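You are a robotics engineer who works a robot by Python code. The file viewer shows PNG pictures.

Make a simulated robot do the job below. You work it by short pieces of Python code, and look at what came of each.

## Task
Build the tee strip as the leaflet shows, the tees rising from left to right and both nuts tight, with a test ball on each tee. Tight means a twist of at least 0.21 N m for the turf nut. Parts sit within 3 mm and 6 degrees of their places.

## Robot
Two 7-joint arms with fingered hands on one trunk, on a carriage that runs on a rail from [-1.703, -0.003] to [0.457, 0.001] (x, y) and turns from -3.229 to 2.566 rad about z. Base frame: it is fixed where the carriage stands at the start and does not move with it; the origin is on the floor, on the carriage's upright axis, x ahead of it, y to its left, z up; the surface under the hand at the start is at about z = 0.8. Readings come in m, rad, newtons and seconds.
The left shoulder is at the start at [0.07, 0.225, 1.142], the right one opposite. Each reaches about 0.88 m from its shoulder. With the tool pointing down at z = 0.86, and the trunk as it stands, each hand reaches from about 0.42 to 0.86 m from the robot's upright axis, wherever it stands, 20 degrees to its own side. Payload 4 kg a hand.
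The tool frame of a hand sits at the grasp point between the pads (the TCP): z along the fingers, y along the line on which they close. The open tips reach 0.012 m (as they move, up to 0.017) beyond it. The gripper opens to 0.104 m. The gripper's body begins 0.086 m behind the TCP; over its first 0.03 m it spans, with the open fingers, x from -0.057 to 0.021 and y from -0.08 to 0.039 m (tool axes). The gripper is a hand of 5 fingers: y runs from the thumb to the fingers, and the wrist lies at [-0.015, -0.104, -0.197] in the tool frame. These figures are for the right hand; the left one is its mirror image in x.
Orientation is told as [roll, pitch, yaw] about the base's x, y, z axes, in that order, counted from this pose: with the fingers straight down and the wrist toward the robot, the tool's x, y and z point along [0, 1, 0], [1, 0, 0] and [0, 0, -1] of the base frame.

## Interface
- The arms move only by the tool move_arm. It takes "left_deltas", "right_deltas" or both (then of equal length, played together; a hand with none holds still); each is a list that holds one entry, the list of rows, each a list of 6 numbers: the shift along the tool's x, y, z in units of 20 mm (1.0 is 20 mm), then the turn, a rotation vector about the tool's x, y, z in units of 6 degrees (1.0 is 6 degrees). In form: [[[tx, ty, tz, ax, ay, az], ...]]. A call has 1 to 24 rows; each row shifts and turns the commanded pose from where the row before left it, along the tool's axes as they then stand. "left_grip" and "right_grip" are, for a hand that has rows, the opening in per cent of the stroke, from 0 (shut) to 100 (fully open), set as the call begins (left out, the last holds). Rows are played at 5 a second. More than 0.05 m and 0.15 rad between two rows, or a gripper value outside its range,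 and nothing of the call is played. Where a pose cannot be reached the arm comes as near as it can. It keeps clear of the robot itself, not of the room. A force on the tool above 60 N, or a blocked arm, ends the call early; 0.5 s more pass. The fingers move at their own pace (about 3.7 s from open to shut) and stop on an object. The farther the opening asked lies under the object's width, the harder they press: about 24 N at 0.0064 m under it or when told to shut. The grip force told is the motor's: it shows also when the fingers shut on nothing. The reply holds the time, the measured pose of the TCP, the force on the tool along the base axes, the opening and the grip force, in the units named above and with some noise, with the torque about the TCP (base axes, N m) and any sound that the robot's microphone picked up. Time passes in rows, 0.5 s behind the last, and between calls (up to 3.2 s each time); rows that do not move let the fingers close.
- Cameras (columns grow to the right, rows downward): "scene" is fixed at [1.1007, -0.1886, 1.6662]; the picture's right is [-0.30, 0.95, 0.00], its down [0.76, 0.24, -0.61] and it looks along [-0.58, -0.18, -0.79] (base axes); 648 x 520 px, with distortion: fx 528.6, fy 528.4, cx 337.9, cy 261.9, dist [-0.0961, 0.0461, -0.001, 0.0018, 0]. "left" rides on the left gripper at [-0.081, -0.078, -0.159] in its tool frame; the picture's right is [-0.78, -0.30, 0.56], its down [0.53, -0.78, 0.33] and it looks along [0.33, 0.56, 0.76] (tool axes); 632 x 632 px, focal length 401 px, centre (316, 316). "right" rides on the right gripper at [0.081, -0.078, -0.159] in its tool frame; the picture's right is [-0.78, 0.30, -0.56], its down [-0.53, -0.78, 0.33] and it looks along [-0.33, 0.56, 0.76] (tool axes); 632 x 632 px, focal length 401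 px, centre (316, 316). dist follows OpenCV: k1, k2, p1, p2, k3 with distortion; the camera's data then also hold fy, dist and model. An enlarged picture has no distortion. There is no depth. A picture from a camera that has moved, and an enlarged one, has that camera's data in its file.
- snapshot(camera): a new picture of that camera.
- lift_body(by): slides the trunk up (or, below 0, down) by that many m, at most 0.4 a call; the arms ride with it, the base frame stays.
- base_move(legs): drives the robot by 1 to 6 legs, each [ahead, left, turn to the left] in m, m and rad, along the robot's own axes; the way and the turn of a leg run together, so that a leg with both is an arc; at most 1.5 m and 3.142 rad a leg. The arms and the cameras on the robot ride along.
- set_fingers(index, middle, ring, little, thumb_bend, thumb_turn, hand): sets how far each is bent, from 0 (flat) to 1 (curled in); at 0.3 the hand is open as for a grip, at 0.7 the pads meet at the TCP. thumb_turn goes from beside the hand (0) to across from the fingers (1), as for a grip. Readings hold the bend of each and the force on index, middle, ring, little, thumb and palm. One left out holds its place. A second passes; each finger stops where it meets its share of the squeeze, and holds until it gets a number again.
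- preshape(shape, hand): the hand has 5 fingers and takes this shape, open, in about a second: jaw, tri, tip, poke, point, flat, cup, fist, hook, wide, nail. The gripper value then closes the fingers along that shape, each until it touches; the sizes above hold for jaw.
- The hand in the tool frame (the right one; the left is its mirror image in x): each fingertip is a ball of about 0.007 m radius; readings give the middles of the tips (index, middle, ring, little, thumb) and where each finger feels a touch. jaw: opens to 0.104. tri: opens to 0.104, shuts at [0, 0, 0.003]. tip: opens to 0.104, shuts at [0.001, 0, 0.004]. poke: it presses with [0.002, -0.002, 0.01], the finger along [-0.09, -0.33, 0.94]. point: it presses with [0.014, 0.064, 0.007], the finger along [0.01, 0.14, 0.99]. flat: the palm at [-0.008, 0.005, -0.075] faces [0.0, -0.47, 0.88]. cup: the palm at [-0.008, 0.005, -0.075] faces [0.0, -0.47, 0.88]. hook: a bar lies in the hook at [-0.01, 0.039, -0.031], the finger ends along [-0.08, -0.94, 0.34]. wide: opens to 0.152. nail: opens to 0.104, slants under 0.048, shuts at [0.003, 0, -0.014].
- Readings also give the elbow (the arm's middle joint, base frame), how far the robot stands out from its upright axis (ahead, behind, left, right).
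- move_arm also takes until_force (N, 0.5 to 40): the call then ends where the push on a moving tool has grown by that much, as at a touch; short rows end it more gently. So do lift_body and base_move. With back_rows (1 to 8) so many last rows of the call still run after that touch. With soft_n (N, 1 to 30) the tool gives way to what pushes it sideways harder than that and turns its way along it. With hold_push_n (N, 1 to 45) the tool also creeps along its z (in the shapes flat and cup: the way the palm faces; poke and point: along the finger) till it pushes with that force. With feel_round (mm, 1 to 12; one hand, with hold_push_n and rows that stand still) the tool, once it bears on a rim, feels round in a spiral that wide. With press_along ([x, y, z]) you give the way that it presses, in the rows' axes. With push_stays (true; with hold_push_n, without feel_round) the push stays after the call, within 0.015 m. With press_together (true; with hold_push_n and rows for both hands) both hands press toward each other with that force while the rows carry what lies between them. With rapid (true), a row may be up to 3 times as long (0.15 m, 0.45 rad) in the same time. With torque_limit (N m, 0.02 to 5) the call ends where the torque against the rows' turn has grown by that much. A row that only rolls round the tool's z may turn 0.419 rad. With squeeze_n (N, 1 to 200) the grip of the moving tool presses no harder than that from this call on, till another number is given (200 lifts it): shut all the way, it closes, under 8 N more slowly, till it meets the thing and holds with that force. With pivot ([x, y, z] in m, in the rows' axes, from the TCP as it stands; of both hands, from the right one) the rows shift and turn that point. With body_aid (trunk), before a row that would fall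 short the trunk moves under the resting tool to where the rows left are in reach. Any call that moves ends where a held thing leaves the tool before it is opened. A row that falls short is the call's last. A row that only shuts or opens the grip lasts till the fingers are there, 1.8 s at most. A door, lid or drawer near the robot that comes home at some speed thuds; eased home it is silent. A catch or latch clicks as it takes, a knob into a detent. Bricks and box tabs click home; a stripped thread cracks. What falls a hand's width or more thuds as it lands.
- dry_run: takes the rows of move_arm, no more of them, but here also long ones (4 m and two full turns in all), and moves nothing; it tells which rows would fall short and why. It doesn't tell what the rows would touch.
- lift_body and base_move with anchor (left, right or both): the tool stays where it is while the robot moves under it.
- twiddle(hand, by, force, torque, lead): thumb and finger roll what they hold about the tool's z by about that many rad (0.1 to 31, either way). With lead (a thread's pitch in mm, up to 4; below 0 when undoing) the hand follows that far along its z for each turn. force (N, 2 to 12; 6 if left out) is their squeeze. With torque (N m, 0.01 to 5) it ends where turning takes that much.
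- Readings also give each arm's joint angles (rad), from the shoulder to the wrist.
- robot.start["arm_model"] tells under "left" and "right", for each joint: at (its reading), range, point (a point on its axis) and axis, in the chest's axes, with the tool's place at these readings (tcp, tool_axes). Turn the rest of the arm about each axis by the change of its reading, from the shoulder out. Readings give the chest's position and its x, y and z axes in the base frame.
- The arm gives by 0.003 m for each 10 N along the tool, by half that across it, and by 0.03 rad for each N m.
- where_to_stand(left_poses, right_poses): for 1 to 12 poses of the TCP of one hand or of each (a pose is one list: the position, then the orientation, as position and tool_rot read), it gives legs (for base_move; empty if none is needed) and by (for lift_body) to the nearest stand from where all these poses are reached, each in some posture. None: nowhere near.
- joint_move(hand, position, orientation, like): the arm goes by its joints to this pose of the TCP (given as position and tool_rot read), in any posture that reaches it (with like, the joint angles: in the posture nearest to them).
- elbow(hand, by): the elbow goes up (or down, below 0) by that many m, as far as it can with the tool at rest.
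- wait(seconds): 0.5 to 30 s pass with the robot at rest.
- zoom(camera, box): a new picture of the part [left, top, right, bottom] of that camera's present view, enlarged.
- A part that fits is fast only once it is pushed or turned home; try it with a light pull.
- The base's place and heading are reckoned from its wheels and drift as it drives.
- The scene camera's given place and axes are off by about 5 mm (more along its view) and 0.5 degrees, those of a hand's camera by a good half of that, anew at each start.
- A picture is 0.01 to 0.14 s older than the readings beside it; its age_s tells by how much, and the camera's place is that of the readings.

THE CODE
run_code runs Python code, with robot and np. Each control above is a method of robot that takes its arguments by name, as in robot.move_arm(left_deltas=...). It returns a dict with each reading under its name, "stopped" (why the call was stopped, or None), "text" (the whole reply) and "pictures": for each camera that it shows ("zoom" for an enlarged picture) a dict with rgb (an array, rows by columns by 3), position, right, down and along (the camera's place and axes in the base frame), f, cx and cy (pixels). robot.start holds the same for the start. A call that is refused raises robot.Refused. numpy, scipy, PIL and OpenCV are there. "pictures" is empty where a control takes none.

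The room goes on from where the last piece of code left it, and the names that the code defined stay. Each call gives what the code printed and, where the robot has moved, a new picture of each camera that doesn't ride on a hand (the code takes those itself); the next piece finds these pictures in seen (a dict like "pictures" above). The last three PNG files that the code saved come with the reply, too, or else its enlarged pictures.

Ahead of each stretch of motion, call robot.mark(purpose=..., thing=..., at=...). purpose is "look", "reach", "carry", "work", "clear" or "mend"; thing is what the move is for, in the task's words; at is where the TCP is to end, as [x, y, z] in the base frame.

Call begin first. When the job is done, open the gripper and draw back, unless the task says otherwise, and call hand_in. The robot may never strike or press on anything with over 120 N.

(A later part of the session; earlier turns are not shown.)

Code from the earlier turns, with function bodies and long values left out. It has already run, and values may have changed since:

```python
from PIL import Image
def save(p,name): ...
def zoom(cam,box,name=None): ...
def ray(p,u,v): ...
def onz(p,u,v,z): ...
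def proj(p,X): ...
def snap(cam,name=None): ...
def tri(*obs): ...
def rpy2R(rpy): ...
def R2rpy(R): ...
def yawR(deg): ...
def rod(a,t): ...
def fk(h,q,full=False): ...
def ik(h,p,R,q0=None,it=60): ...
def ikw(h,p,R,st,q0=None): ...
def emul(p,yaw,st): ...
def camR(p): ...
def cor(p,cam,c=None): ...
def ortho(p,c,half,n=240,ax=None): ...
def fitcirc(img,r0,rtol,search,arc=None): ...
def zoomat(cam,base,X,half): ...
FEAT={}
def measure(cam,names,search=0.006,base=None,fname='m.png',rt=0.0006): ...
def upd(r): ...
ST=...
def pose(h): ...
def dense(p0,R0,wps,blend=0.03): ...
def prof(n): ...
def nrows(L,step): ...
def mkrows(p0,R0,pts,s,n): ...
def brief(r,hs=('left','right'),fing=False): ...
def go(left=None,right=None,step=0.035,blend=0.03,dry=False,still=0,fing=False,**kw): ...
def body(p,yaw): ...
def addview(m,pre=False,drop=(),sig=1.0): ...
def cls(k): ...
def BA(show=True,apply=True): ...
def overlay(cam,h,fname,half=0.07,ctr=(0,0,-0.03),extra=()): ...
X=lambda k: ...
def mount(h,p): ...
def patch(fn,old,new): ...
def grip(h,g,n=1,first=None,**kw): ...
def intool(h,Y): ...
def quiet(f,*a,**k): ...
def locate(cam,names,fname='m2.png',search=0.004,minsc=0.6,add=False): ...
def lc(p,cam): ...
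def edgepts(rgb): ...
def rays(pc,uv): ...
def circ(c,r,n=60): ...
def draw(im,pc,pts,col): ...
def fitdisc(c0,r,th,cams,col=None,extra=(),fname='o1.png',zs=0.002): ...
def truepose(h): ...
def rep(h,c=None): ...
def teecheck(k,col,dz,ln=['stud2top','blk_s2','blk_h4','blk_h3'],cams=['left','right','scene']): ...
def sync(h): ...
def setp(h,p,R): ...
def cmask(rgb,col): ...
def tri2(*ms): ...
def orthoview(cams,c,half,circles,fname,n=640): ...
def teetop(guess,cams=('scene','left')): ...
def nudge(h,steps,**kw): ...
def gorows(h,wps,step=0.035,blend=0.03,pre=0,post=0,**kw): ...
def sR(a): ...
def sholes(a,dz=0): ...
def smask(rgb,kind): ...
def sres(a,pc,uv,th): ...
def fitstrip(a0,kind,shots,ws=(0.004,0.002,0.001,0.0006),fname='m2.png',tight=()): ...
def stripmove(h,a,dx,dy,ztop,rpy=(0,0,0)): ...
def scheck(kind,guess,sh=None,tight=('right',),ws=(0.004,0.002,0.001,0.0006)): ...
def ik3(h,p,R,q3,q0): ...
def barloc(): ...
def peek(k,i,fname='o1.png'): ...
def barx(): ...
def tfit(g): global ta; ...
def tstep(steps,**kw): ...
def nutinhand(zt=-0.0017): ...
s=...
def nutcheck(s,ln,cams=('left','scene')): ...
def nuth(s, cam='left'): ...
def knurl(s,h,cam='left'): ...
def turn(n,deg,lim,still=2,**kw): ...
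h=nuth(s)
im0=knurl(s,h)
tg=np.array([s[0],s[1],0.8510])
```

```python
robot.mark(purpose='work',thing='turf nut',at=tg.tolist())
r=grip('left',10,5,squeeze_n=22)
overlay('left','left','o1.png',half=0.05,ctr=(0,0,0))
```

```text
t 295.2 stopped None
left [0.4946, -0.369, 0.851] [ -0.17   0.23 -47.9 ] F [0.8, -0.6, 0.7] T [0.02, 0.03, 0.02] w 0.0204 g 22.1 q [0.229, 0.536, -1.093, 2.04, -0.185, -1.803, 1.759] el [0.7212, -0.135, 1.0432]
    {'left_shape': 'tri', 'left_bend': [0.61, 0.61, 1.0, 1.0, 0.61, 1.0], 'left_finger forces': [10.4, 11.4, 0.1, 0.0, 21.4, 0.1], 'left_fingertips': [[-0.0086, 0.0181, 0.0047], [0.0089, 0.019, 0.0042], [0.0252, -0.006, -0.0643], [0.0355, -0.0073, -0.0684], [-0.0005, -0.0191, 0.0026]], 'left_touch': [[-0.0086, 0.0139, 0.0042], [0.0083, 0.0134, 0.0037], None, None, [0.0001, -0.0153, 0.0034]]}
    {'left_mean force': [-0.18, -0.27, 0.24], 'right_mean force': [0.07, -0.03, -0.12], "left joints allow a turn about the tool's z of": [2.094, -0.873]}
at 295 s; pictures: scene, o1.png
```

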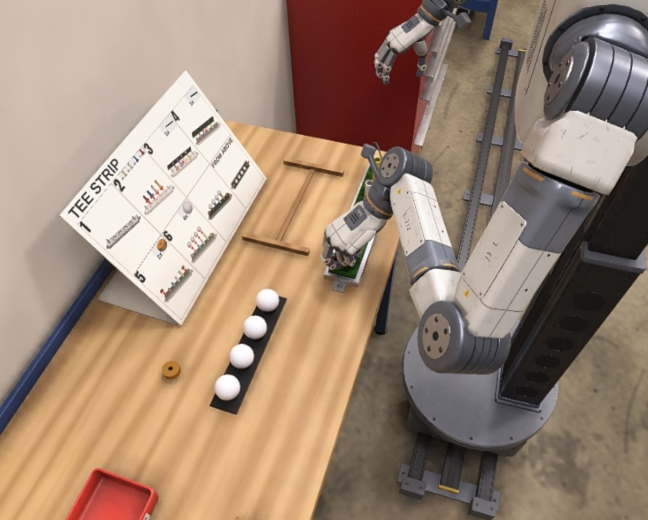

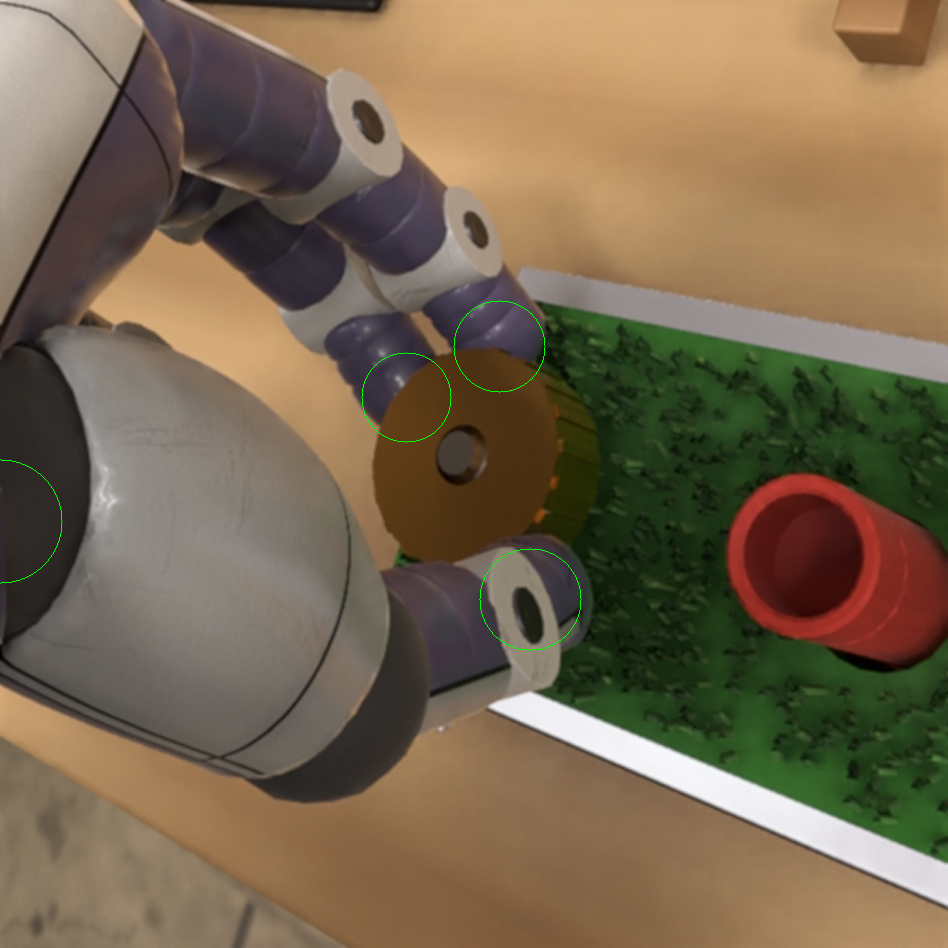

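```python
r=turn(22,3,0.24)
print(r['text'][:200])
h=nuth(s)
im1=knurl(s,h); Image.fromarray(np.hstack([im0,im1])).save('k0.png')
overlay('left','left','o1.png',half=0.05,ctr=(0,0,0))
```

```text
t 298.4 stopped stopped in row 8 (left hand): the torque grew by the amount asked; the commanded pose is now the measured one
left [0.4981, -0.3666, 0.8508] [  0.11  -0.11 -69.04] F [3.5, 0.0, 1.7] T [-0.04, 0.0, 0.18] w 0.0203 g 22.2 q [0.269, 0.693, -1.178, 2.11, -0.147, -1.548, 1.567] el [0.7692, -0.1372, 1.0711]
    {'left_shape': 'tri', 'left_bend': [0.6, 0.64, 1.0, 1.0, 0.61, 1.0], 'left_finger forces': [13.9, 11.0, 0.1, 0.0, 21.5, 0.0], 'left_fingertips': [[-0.0082, 0.0191, 0.0044], [0.0094, 0.0163, 0.0025], [0.0252, -0.0044, -0.0647], [0.0364, -0.0053, -0.0713], [0.0009, -0.0188, 0.0036]], 'left_touch': [[-0.0076, 0.0152, 0.0037], [0.0058, 0.0124, 0.003], None, None, [0.0002, -0.0147, 0.0026]]}
    {"left joints allow a turn about the tool's z of": [1.571, -1.222], 'stopped in row 8 (left hand)': 'the torque grew by the amount asked; the commanded pose is now the measured one'}
time: 298.4
left_position: [0.4981, -0.3666, 0.8508]
left_tool_rot: [0.002, -0.002, -1.205]
left_ft_force: [3.5, 0.0, 1.7]
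left_ft_torque: [-0.04, 0.0, 0.18]
left_width: 0.0203
left_grip_force: 22.2
l
nut top over stud top mm -1.24 [np.float64(0.69), np.float64(0.86)]
at 298 s; pictures: scene, m3.png, k0.png, o1.png
```

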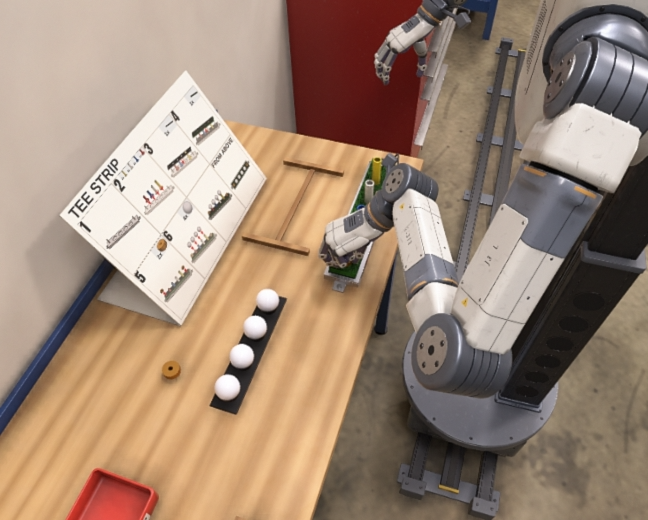

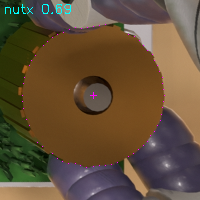

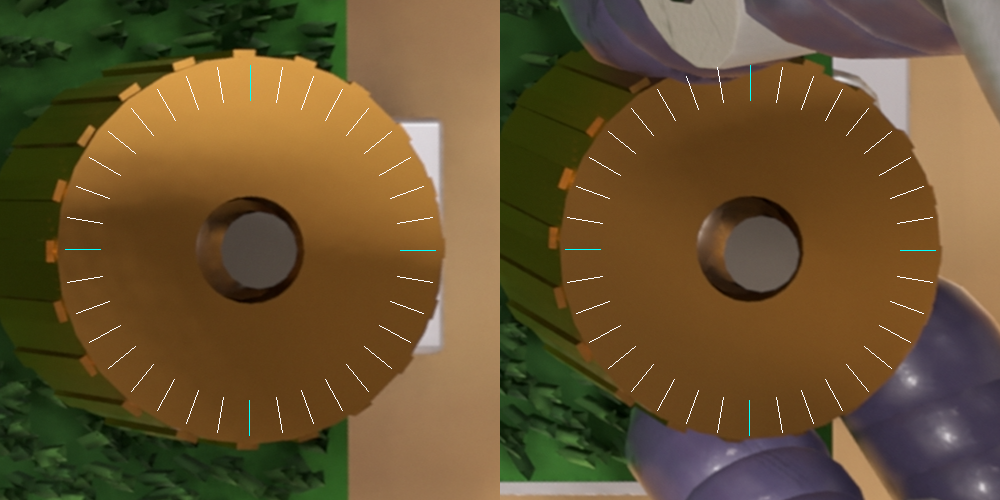

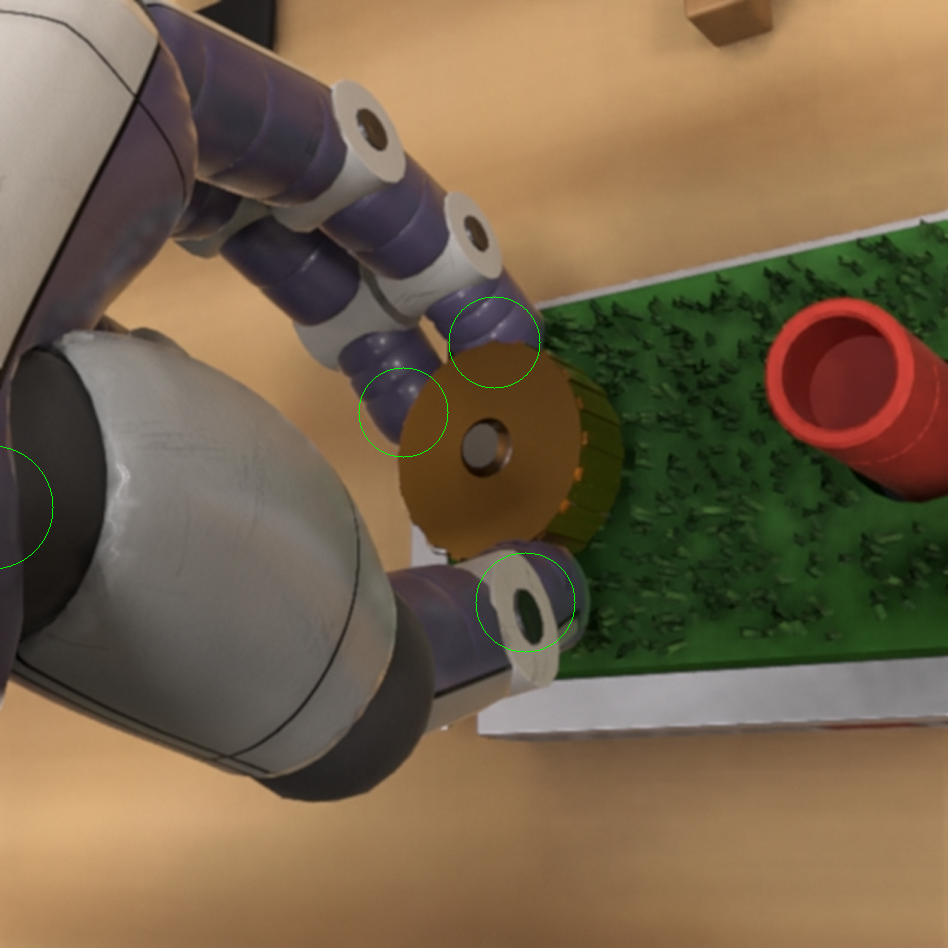

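```python
for i in range(4):
    r=robot.snapshot(camera='left');print({k:r[k] for k in r if k in('time','left_position','left_ft_force','left_ft_torque')})
m=locate('left',['R_top','stud1top','B_top','ball1','nut2']);rep('left',np.array([s[0],s[1],0.8485]))
snap('left','l.png')
```

```text
{}
{}
{}
{}
left loc [-1.  -1.  -1.1 -0.  -0.7 -0.6] {'R_top': 0.04, 'stud1top': 0.04, 'B_top': 0.03}
true [ 0.4989 -0.3695  0.8494] [  0.14  -0.21 -69.14] [-0.0037 -0.0008  0.0009]
at 298 s; pictures: m2.png, l.png
```

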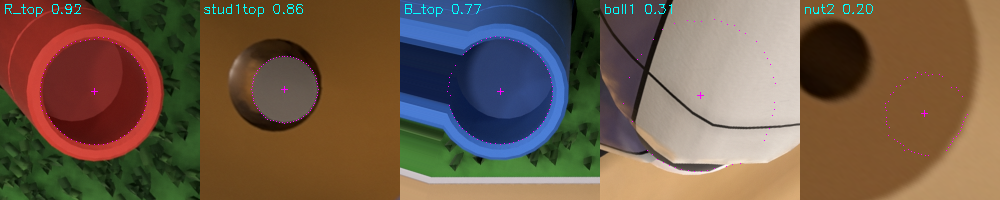

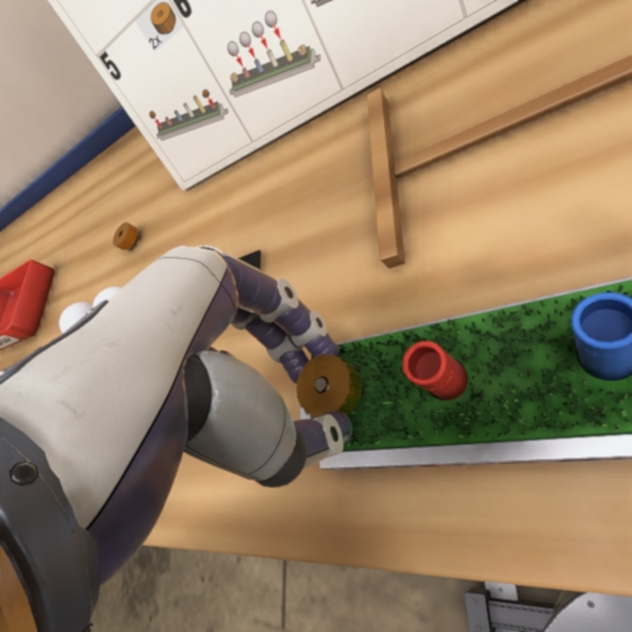

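```python
m=measure('scene',['nut2','ball1','ball2','ball3','ball4','Y_top','W_top'],search=0.006,fname='m1.png')
m=measure('left',['nut2'],search=0.014,fname='m2.png')
m=measure('right',['stud2top','Y_top'],search=0.006,fname='m3.png')
p=snap('left');print({k:v for k,v in p.items() if k!='rgb'})
```

```text
nut2       [ 0.8014 -0.6008  0.818 ] d [-0. -0.  0.] r 4.24 sc 0.89
ball1      [ 0.6216 -0.4846  0.8312] d [ 0.1 -0.  -0.1] r 21.38 sc 0.88
ball2      [ 0.6835 -0.4844  0.8313] d [-0. -0.  0.] r 21.36 sc 0.88
ball3      [ 0.7456 -0.4843  0.8313] d [-0. -0.  0.] r 21.34 sc 0.87
ball4      [ 0.8076 -0.4841  0.8312] d [ 0. -0.  0.] r 21.33 sc 0.89
Y_top      [ 0.2549 -0.3705  0.8996] d [-0.1 -0.1  0. ] r 6.83 sc 0.87
W_top      [ 0.3165 -0.3703  0.8873] d [ 0.  -0.2  0. ] r 6.86 sc 0.86
nut2       [ 0.7943 -0.5967  0.818 ] d [-7.1  4.1  0. ] r 3.95 sc 0.92
stud2top   [ 0.1999 -0.3706  0.8557] d [0.5 0.1 0. ] r 3.03 sc 0.87
{'position': array([ 0.3949, -0.3234,  1.0078]), 'right': array([-0.829 ,  0.0005, -0.5592]), 'down': array([ 0.2242,  0.9164, -0.3315]), 'along': array([ 0.5124, -0.4002, -0.7599]), 'f': 400.6, 'cx': 316.0, 'cy': 316.0, 'age_s': 0.038}
at 298 s; pictures: m1.png, m2.png, m3.png
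```

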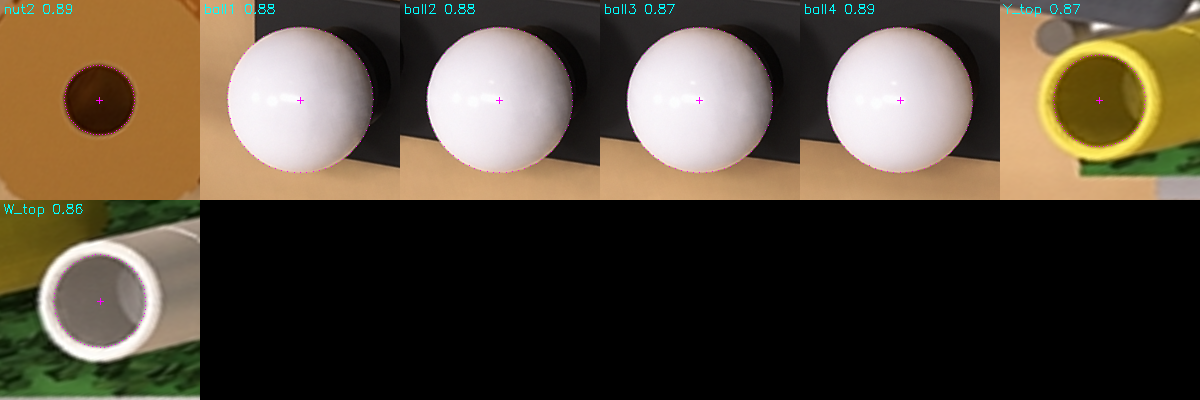

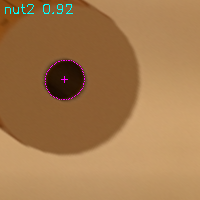

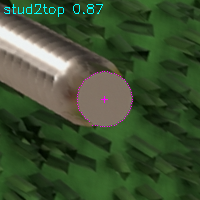

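```python
def twist(n,deg,still=2,side=1.0,**kw):
    rows=[[-side*0.0155*np.radians(deg)/0.02,0,0,0,0,deg/6.]]*n+[[0.]*6]*still
    r=upd(robot.move_arm(left_deltas=[[[float(v) for v in q] for q in rows]],**kw));brief(r,['left'],True);return r
r=twist(3,1.3,left_grip=0,squeeze_n=200)
im2=knurl(s,h); Image.fromarray(np.hstack([im1,im2])).save('k0.png')
m=locate('left',['R_top','stud1top','B_top']);rep('left',np.array([s[0],s[1],0.8485]))
overlay('left','left','o1.png',half=0.05,ctr=(0,0,0))
```

```text
t 299.5 stopped None
left [0.4986, -0.3666, 0.8509] [  0.34   0.06 -72.54] F [6.8, 2.4, 1.8] T [-0.1, -0.01, 0.28] w 0.0193 g 24.1 q [0.278, 0.714, -1.187, 2.117, -0.133, -1.506, 1.525] el [0.7738, -0.1382, 1.0761]
    {'left_shape': 'tri', 'left_bend': [0.6, 0.64, 1.0, 1.0, 0.61, 1.0], 'left_finger forces': [14.6, 11.0, 0.1, 0.1, 22.2, 0.0], 'left_fingertips': [[-0.0082, 0.0191, 0.0046], [0.0094, 0.0163, 0.0025], [0.0252, -0.0044, -0.0647], [0.0364, -0.0053, -0.0713], [-0.0004, -0.0195, 0.0029]], 'left_touch': [[-0.0094, 0.0152, 0.0054], [0.0059, 0.0118, 0.0026], None, None, [-0.0003, -0.0152, 0.0034]]}
    {'left_mean force': [5.97, 2.11, 1.94], 'right_mean force': [0.07, -0.12, 0.28], "left joints allow a turn about the tool's z of": [1.571, -1.222]}
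left loc [ 0.1 -0.3  0.5  0.3  0.2 -0.2] {'R_top': 0.03, 'stud1top': 0.03, 'B_top': 0.01}
true [ 0.4993 -0.3694  0.8497] [  0.34  -0.07 -72.67] [-0.0041 -0.0006  0.0012]
at 300 s; pictures: scene, k0.png, m2.png, o1.png
```

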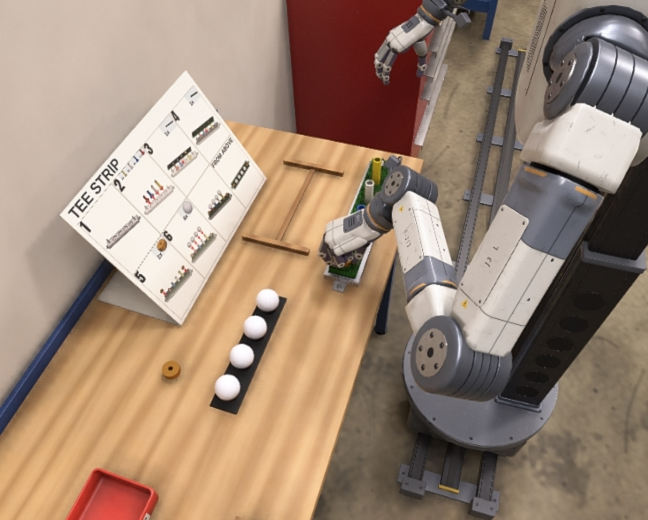

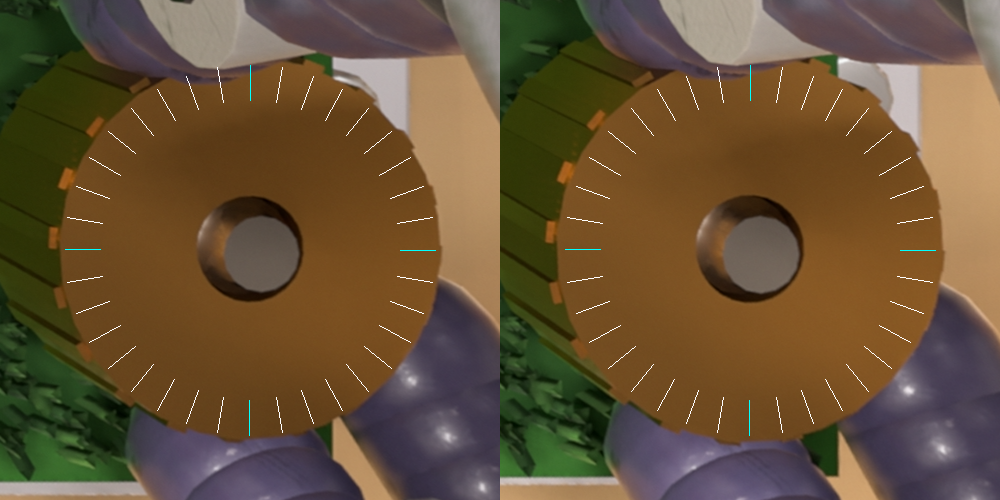

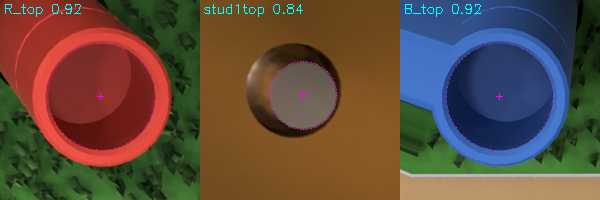

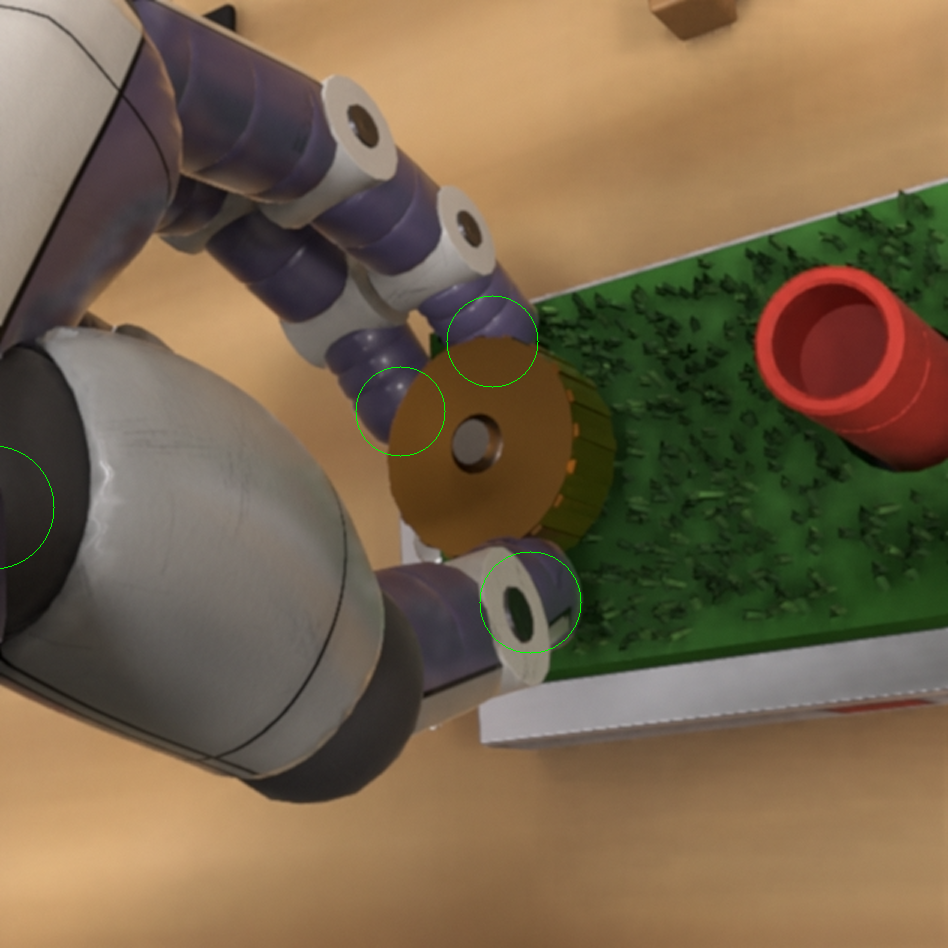

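```python
n2=X('nut2');s2=X('stud2top')
p,R=pose('left')
for yw in(-55,-65,-75,-85):
    Rn=yawR(yw)
    print(yw);go(left=[(p+[0,0,0.06],R),([0.70,-0.52,0.915],Rn),([n2[0],n2[1],0.88],Rn),([n2[0],n2[1],0.814],Rn)],dry=True)
for yw in(-110,-120,-130):
    Rn=yawR(yw)
    print(yw);go(left=[(p+[0,0,0.1],R),([s2[0],s2[1],0.95],Rn),([s2[0],s2[1],0.85],Rn)],dry=True)
print(robot.start['arm_model']['left'])
```

```text
-55
17 rows: every row is in reach
left fingertips at the last pose, as now bent (base frame): [[0.8, -0.626, 0.809], [0.813, -0.614, 0.811], [0.815, -0.588, 0.879], [0.825, -0.58, 0.885], [0.786, -0.59, 0.811]]
-65
17 rows: every row is in reach
left fingertips at the last pose, as now bent (base frame): [[0.796, -0.626, 0.809], [0.811, -0.616, 0.811], [0.818, -0.591, 0.879], [0.828, -0.585, 0.885], [0.789, -0.588, 0.811]]
-75
17 rows: every row is in reach
left fingertips at the last pose, as now bent (base frame): [[0.792, -0.626, 0.809], [0.809, -0.619, 0.811], [0.82, -0.595, 0.879], [0.831, -0.591, 0.885], [0.792, -0.587, 0.811]]
-85
17 rows: every row is in reach
left fingertips at the last pose, as now bent (base frame): [[0.789, -0.625, 0.809], [0.807, -0.621, 0.811], [0.822, -0.599, 0.879], [0.833, -0.597, 0.885], [0.795, -0.586, 0.811]]
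-110
16 rows: every row is in reach
left fingertips at the last pose, as now bent (base frame): [[0.182, -0.384, 0.846], [0.2, -0.388, 0.848], [0.222, -0.375, 0.916], [0.233, -0.378, 0.922], [0.203, -0.352, 0.848]]
-120
16 rows: every row is in reach
left fingertips at the last pose, as now bent (base frame): [[0.179, -0.381, 0.846], [0.196, -0.388, 0.848], [0.221, -0.379, 0.916], [0.231, -0.384, 0.922], [0.206, -0.353, 0.848]]
-130
17 rows: every row is in reach
left fingertips at the last pose, as now bent (base frame): [[0.178, -0.378, 0.846], [0.193, -0.388, 0.848], [0.219, -0.383, 0.916], [0.228, -0.39, 0.922], [0.209, -0.355, 0.848]]
{'at': [1.42855, -0.09774, -0.61732, 1.32505, 0.39916, -2.0101, 0.69935], 'range': [[-1.15192, 2.96706], [-0.40143, 2.56563], [-2.56563, 2.56563], [0.03491, 2.51327], [-2.86234, 2.86234], [-2.00713, 2.00713], [-3.00197, 3.00197]], 'point': [[0.07, 0.155, 0.0], [0.07, 0.225, 0.0], [0.1705, 0.215, -0.0144], [0.4061, 0.1803, -0.0317], [0.4554, 0.1215, 0.0391], [0.5202, -0.0052, 0.2037], [0.5533, -0.0052, 0.1597]], 'axis': [[0.0, -1.0, 0.0], [0.1418, 0.0, 0.9899], [-0.9852, 0.0976, 0.1411], [-0.1608, -0.8115, -0.5618], [-0.2976, 0.5826, -0.7563], [-0.514, -0.7654, -0.3873], [-0.6016, -0.0002, 0.7988]], 'slides': [False, False, False, False, False, False, False], 'tcp': [0.6246, -0.0202, 0.0064], 'tool_axes': [[-0.0003, 1.0, 0.0001], [1.0, 0.0003, -0.0003], [-0.0003, 0.0001, -1.0]]}
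at 300 s; pictures: scene
```

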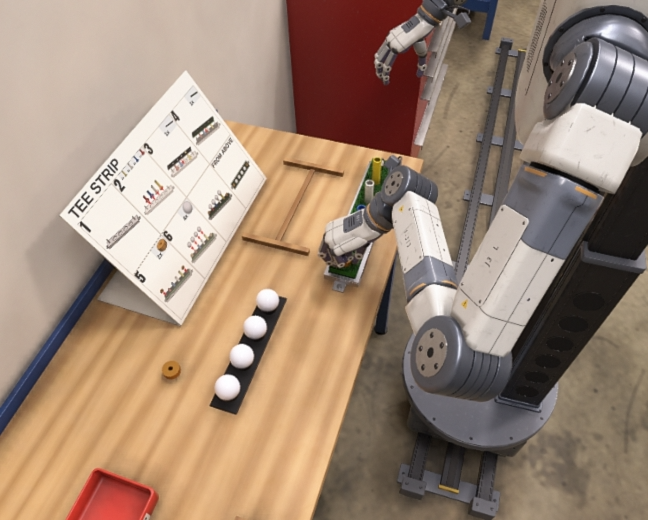

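```python
robot.mark(purpose='clear',thing='turf nut',at=[float(p[0]),float(p[1]),float(p[2])])
r=grip('left',44,1)
Rn=yawR(-72)
hv=np.array([n2[0],n2[1],0.855])
robot.mark(purpose='reach',thing='second turf nut',at=[float(n2[0]),float(n2[1]),0.816])
p,R=pose('left')
r=gorows('left',[(p+[0,0,0.06],R),([0.66,-0.49,0.915],Rn),([n2[0],n2[1],0.905],Rn),(hv,Rn)],step=0.035,blend=0.04)
r=upd(robot.preshape(shape='tip',hand='left'));brief(r,['left'],True)
snap('left','l.png')
m=locate('left',['nut2','ball2','ball3','ball1']);rep('left',n2)
```

```text
t 302.3 stopped None
left [0.4985, -0.3677, 0.8512] [  0.46  -0.11 -71.73] F [-1.1, 0.6, 0.5] T [-0.02, -0.02, -0.02] w 0.0464 g 0.1 q [0.272, 0.712, -1.183, 2.119, -0.14, -1.513, 1.536] el [0.7723, -0.1344, 1.0755]
    {'left_shape': 'tri', 'left_bend': [0.52, 0.52, 0.96, 0.97, 0.52, 1.0], 'left_finger forces': [0.0, 0.0, 0.0, 0.0, 0.0, 0.0], 'left_fingertips': [[-0.0097, 0.0299, 0.0036], [0.0081, 0.0299, 0.0042], [0.0251, -0.0062, -0.0569], [0.0374, -0.0078, -0.0629], [0.0003, -0.0313, 0.0029]]}
    {'left_mean force': [0.41, 0.24, 0.09], 'right_mean force': [0.06, 0.28, 0.09], "left joints allow a turn about the tool's z of": [1.571, -1.222]}
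t 306.1 stopped None
left [0.7939, -0.608, 0.8536] [ -0.17   0.11 -73.34] F [0.1, 0.3, -0.6] T [-0.02, 0.03, 0.03] w 0.0464 g 0.0 q [0.646, 0.874, -0.929, 1.203, 0.674, -0.716, 0.723] el [0.8169, -0.2023, 1.159]
    {'left_shape': 'tri', 'left_bend': [0.52, 0.52, 0.95, 0.96, 0.52, 1.0], 'left_finger forces': [0.1, 0.0, 0.0, 0.0, 0.0, 0.0], 'left_fingertips': [[-0.0097, 0.0299, 0.0036], [0.0081, 0.0299, 0.0042], [0.0249, -0.007, -0.0564], [0.0373, -0.0084, -0.062], [0.0003, -0.0313, 0.0029]]}
    {"left joints allow a turn about the tool's z of": [0.349, -1.745]}
t 307.0 stopped None
left [0.7938, -0.608, 0.8538] [ -0.17   0.11 -73.34] F [1.1, -0.2, 0.1] T [0.02, 0.0, 0.0] w 0.0972 g 0.1 q [0.646, 0.874, -0.929, 1.203, 0.672, -0.716, 0.724] el [0.8169, -0.2023, 1.159]
    {'left_shape': 'tip', 'left_bend': [0.31, 0.91, 0.95, 0.96, 0.35, 0.98], 'left_finger forces': [0.1, 0.0, 0.0, 0.1, 0.0, 0.1], 'left_fingertips': [[-0.002, 0.0589, 0.0041], [0.01, -0.0033, -0.0437], [0.0249, -0.007, -0.0564], [0.0373, -0.0084, -0.062], [0.0003, -0.0593, 0.0021]]}
left loc [-0.   0.7 -0.2 -0.7 -0.   0. ] {'nut2': 0.01}
true [ 0.7938 -0.6088  0.8529] [ -0.23  -0.16 -73.4 ] [ 0.0097 -0.0056  0.0348]
at 309 s; pictures: scene, l.png, m2.png
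```

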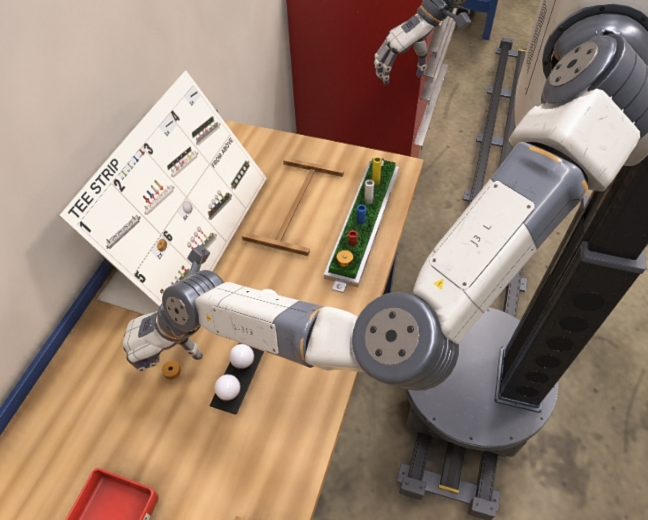

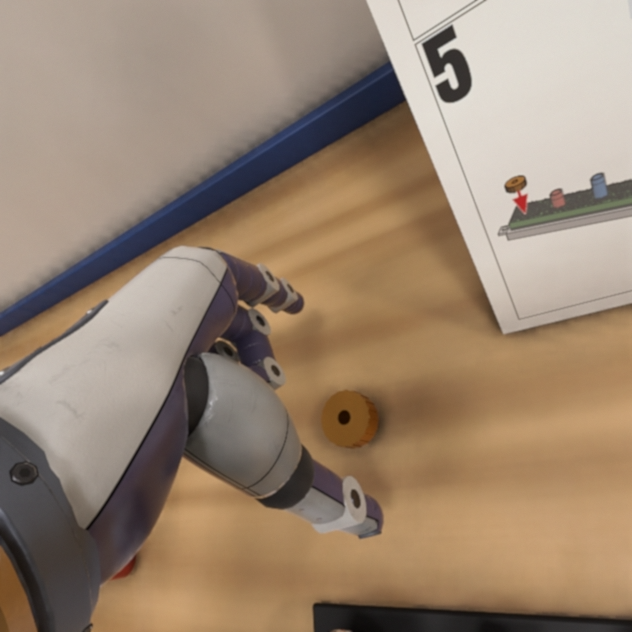

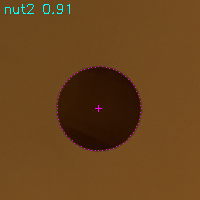

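```python
p,R=sync('left');Rn=yawR(-73.4)
tg=np.array([n2[0],n2[1],0.816])-Rn@np.array([-0.0005,-0.0005,0])
r=gorows('left',[(tg+[0,0,0.018],Rn),(tg,Rn)],step=0.007,blend=0.01,post=1,left_grip=44)
m=locate('left',['nut2']);rep('left',n2)
overlay('left','left','o1.png',half=0.05,ctr=(0,0,0))
overlay('scene','left','o2.png',half=0.05,ctr=(0,0,0))
```

```text
true [ 0.7939 -0.6088  0.8529] [ -0.23  -0.16 -73.4 ]
t 313.7 stopped None
left [0.8012, -0.6008, 0.8163] [ -0.17   0.11 -73.34] F [0.0, 0.6, 0.6] T [0.01, 0.0, -0.02] w 0.0447 g 0.0 q [0.628, 0.838, -0.969, 1.096, 0.674, -0.611, 0.714] el [0.8079, -0.2054, 1.1458]
    {'left_shape': 'tip', 'left_bend': [0.52, 0.93, 0.95, 0.96, 0.53, 1.0], 'left_finger forces': [0.0, 0.0, 0.0, 0.1, 0.1, 0.0], 'left_fingertips': [[0.0001, 0.029, 0.0044], [0.0093, -0.0036, -0.0463], [0.0247, -0.0073, -0.0552], [0.0372, -0.0076, -0.061], [-0.0001, -0.0306, 0.0032]]}
    {"left joints allow a turn about the tool's z of": [0.175, -1.571]}
left loc [ 0.3  0.3 -0.  -0.2  0.3 -0. ] {'nut2': 0.01}
true [ 0.8024 -0.6021  0.8147] [ -0.2   -0.09 -73.41] [-0.0006 -0.0015 -0.0033]
at 314 s; pictures: scene, m2.png, o1.png, o2.png
```

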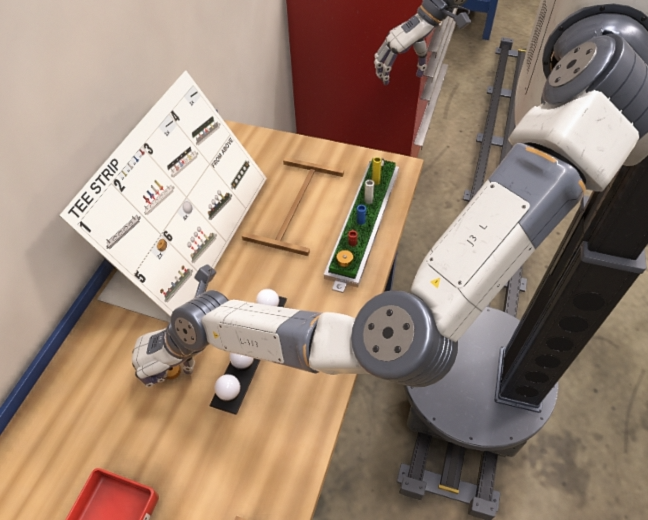

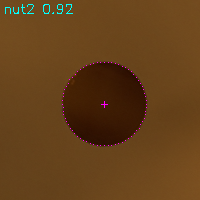

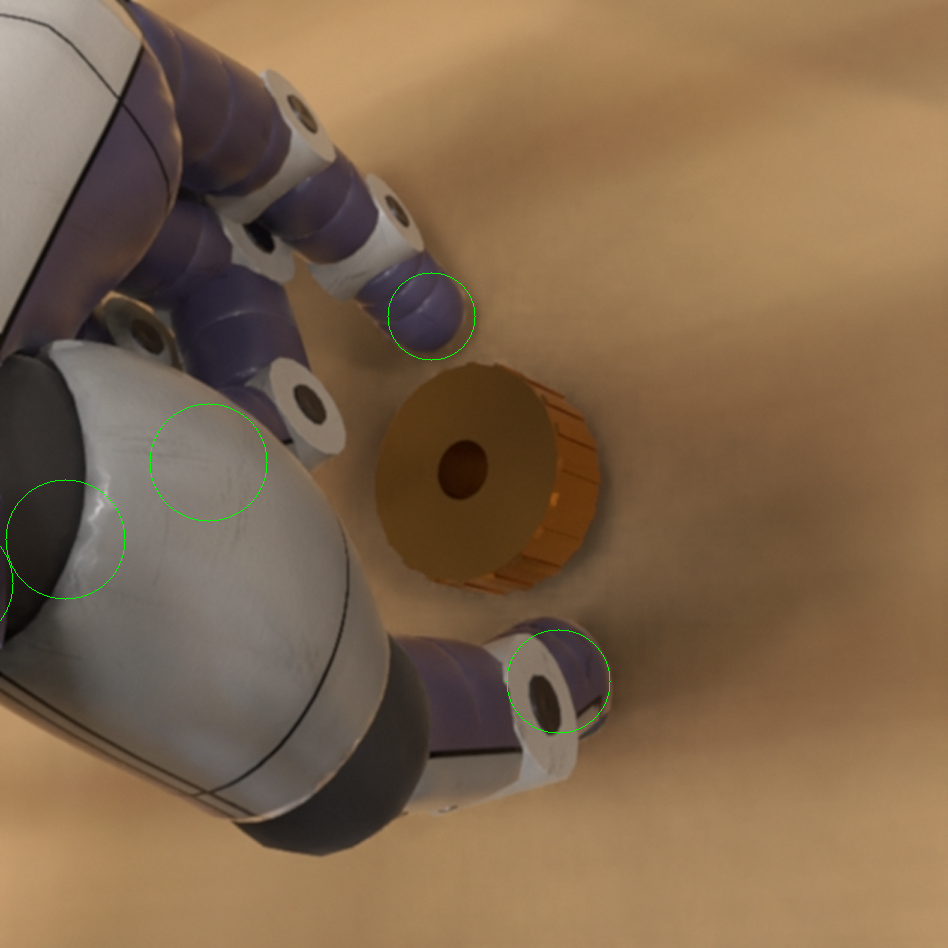

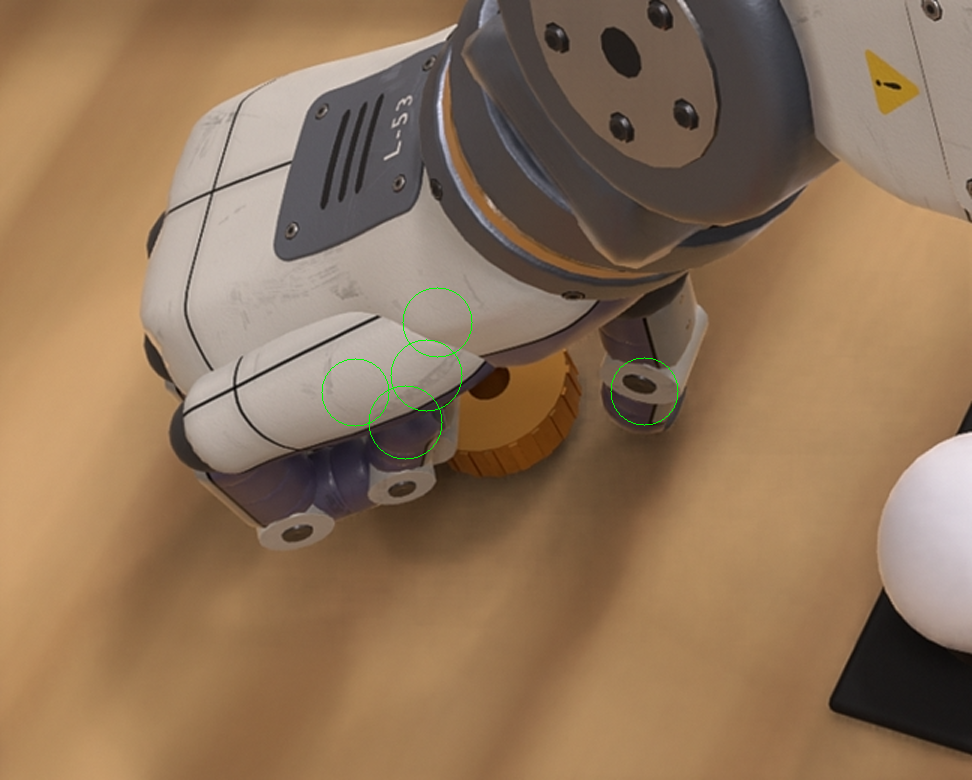

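```python
r=grip('left',10,4,squeeze_n=10)
Y,NT=nutinhand(-0.0025)
overlay('left','left','o1.png',half=0.05,ctr=(0,0,0))
p,R=pose('left');R2=yawR(-122)
hv=np.array([s2[0],s2[1],0.90])
go(left=[(p+[0,0,0.08],R),([0.62,-0.50,0.945],yawR(-90)),([0.30,-0.42,0.955],yawR(-116)),([s2[0],s2[1],0.955],R2),(hv,R2)],dry=True)
```

```text
t 315.5 stopped None
left [0.8014, -0.6008, 0.8162] [ -0.17   0.11 -73.34] F [-0.2, 1.4, -0.3] T [-0.04, -0.04, 0.01] w 0.028 g 10.1 q [0.628, 0.838, -0.969, 1.094, 0.672, -0.613, 0.716] el [0.81, -0.2049, 1.1475]
    {'left_shape': 'tip', 'left_bend': [0.6, 1.0, 1.0, 1.0, 0.6, 1.0], 'left_finger forces': [9.0, 0.0, 0.0, 0.0, 8.9, 0.1], 'left_fingertips': [[0.0001, 0.0199, 0.0043], [0.0088, -0.003, -0.0575], [0.0259, -0.0062, -0.0638], [0.0362, -0.0062, -0.07], [-0.0004, -0.0201, 0.0028]], 'left_touch': [[-0.0007, 0.0157, 0.004], None, None, None, [0.0013, -0.0146, 0.0032]]}
    {'left_mean force': [0.11, -0.11, 0.24], 'right_mean force': [-0.13, -0.15, 0.08], "left joints allow a turn about the tool's z of": [0.175, -1.571]}
nut in tool [-0.0003 -0.0002 -0.0025] 0.91 4.32
24 rows: every row is in reach
left fingertips at the last pose, as now bent (base frame): [[0.189, -0.388, 0.897], [0.209, -0.373, 0.959], [0.224, -0.379, 0.965], [0.233, -0.385, 0.971], [0.211, -0.353, 0.898]]
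at 316 s; pictures: scene, m3.png, o1.png
```

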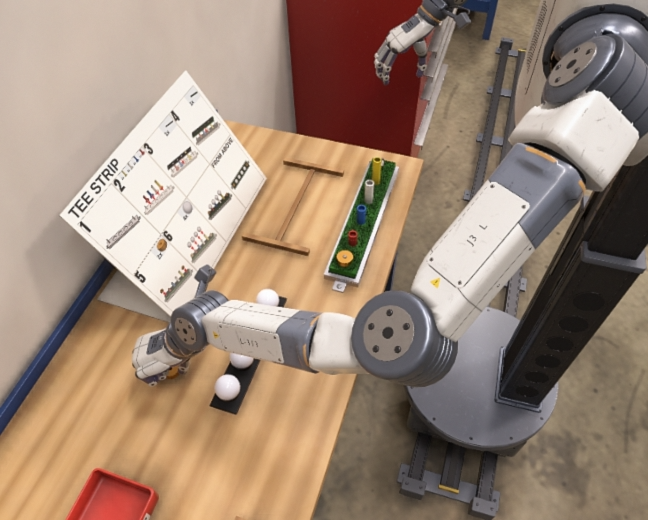

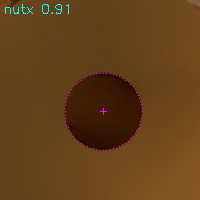

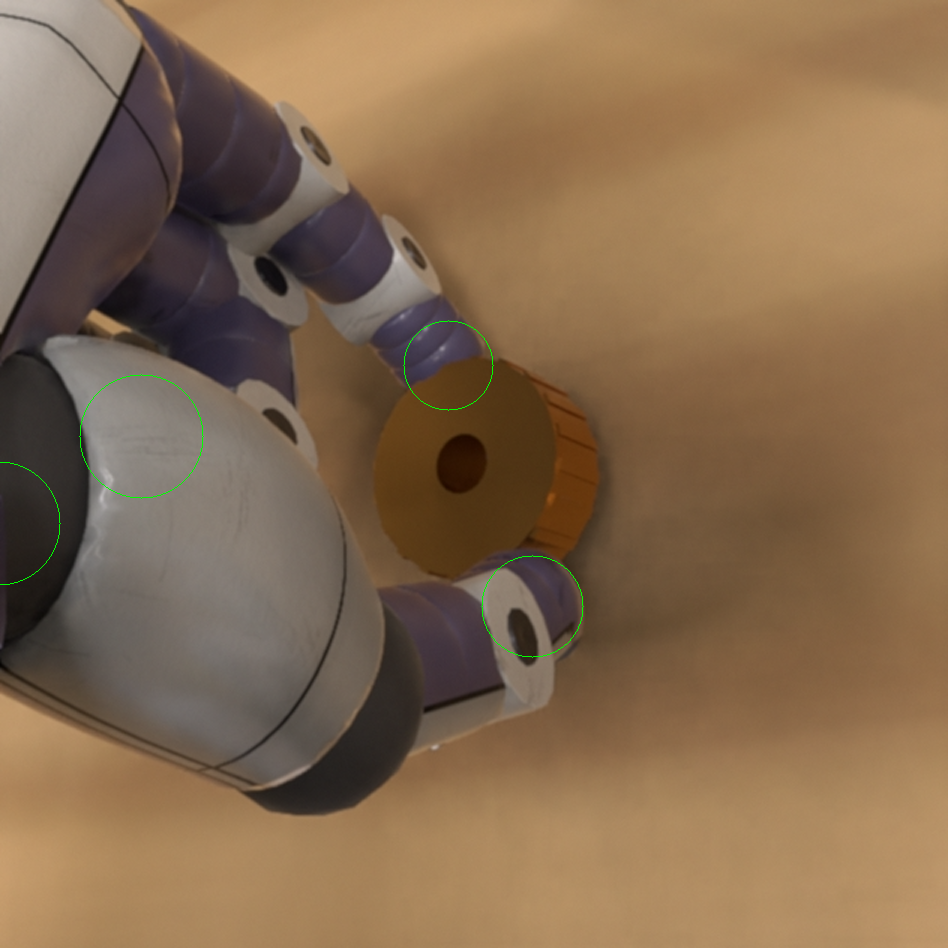

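```python
p,R=pose('left');setp('left',[0.8018,-0.6012,0.8155],rpy2R(np.radians([0,0,-73.3])));p,R=pose('left');R2=yawR(-120)
hv=np.array([s2[0],s2[1],0.887])
robot.mark(purpose='carry',thing='second turf nut',at=[float(s2[0]),float(s2[1]),0.857])
r=gorows('left',[(p+[0,0,0.08],R),([0.62,-0.50,0.945],yawR(-90)),([0.30,-0.43,0.955],yawR(-115)),([s2[0],s2[1],0.95],R2),(hv,R2)],step=0.04,blend=0.04)
snap('left','l.png');snap('right','r.png')
m=locate('left',['stud2top','Y_top'],search=0.005);rep('left',s2)
Y,NT=nutinhand(-0.0025);print((Y-s2)*1e3)
snap('left','l.png');snap('right','r.png')
```

```text
t 320.3 stopped None
left [0.1988, -0.3694, 0.8905] [  -0.23    0.17 -119.98] F [0.2, -0.4, -0.9] T [0.0, 0.02, -0.04] w 0.0283 g 10.4 q [0.599, 0.101, -1.45, 1.782, 0.084, -1.365, 0.997] el [0.5813, -0.2542, 1.0555]
    {'left_shape': 'tip', 'left_bend': [0.6, 1.0, 1.0, 1.0, 0.6, 1.0], 'left_finger forces': [9.0, 0.0, 0.0, 0.0, 9.0, 0.0], 'left_fingertips': [[0.0001, 0.0199, 0.0043], [0.0085, -0.0019, -0.0584], [0.0247, -0.0036, -0.0659], [0.0373, -0.0057, -0.0712], [-0.0004, -0.0201, 0.0028]], 'left_touch': [[-0.0016, 0.0156, 0.0038], None, None, None, [0.0011, -0.0149, 0.0035]]}
    {"left joints allow a turn about the tool's z of": [2.793, -0.698]}
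no features
true [ 0.1998 -0.37    0.8895] [  -0.18    0.14 -120.06] [0.0001 0.0009 0.0339]
nut in tool [-0.0003 -0.0001 -0.0025] 0.82 4.33
[ 0.1914  0.9918 36.3673]
at 320 s; pictures: scene, m3.png, l.png, r.png
```

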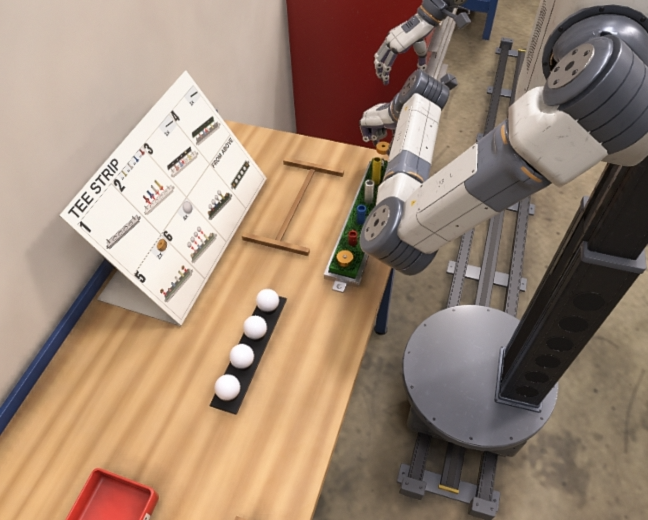

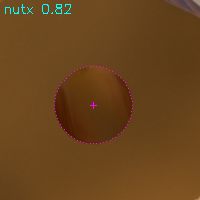

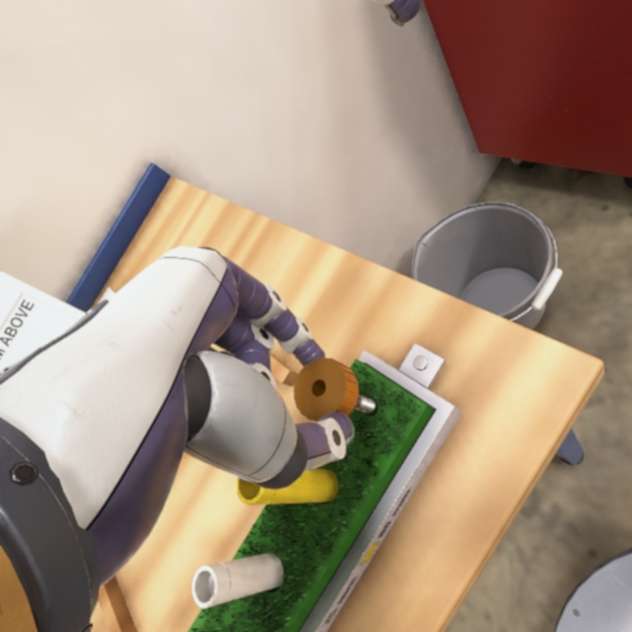

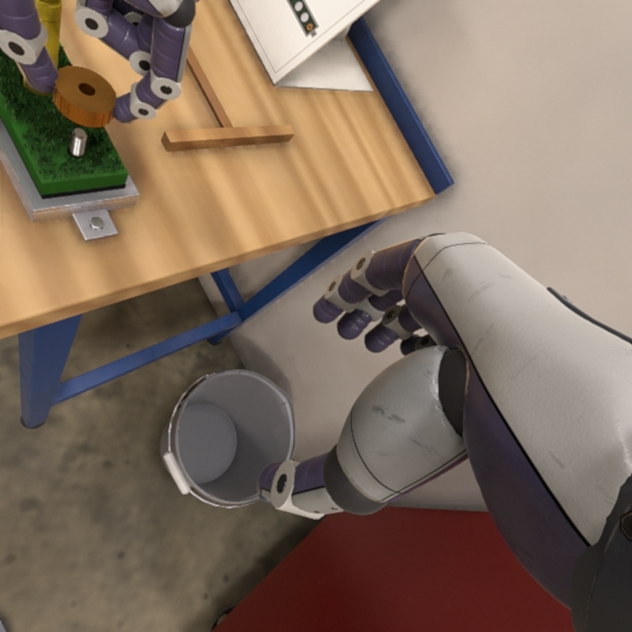

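```python
def ray(m,cam):
    pc=lc(m['pose'],cam);d=camR(pc)@np.r_[m['xy'],1];return pc['position'],d/np.linalg.norm(d)
def tri_(rs):
    A=sum(np.eye(3)-np.outer(d,d) for o,d in rs);b=sum((np.eye(3)-np.outer(d,d))@o for o,d in rs);P=np.linalg.solve(A,b)
    return P,[round(float(np.linalg.norm(np.cross(P-o,d)))*1e3,2) for o,d in rs]
def nuttri(Y0,cams=('left','right','scene'),r=0.00417):
    FEAT['nutx']=[np.array(Y0),r,'c'];rs=[];ims=[]
    for c in cams:
        m=quiet(measure,c,['nutx'],search=0.005,fname='t.png',rt=0.0002)['nutx'];ims.append(np.array(Image.open('t.png')))
        print(c,round(m['sc'],2),np.round((m['Y']-s2)*1e3,2))
        if m['sc']>0.6: rs.append(ray(m,c))
    Image.fromarray(np.hstack(ims)).save('t.png')
    P,e=tri_(rs);print('tri rel stud',np.round((P-s2)*1e3,2),e);return P
locate('right',['stud2top'],fname='m1.png');locate('left',['W_top','Y_top'],fname='m2.png',minsc=0.4);rep('left')
P=nuttri(Y)
```

```text
right loc [ 0.1  0.2  0.2 -0.3  0.2 -0. ] {'stud2top': 0.0}
left loc [ 0.2 -1.8 -1.4 -0.4 -0.8  1.8] {'W_top': 0.14, 'Y_top': 0.15}
true [ 0.1984 -0.3698  0.8912] [  -0.08    0.17 -120.11] 
left 0.81 [ 0.19  0.98 36.37]
right 0.9 [ 0.47 -0.05 36.37]
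scene 0.85 [-0.83 -0.31 36.37]
tri rel stud [-0.61 -0.03 36.65] [0.38, 0.32, 0.23]
at 320 s; pictures: m1.png, m2.png, t.png
```

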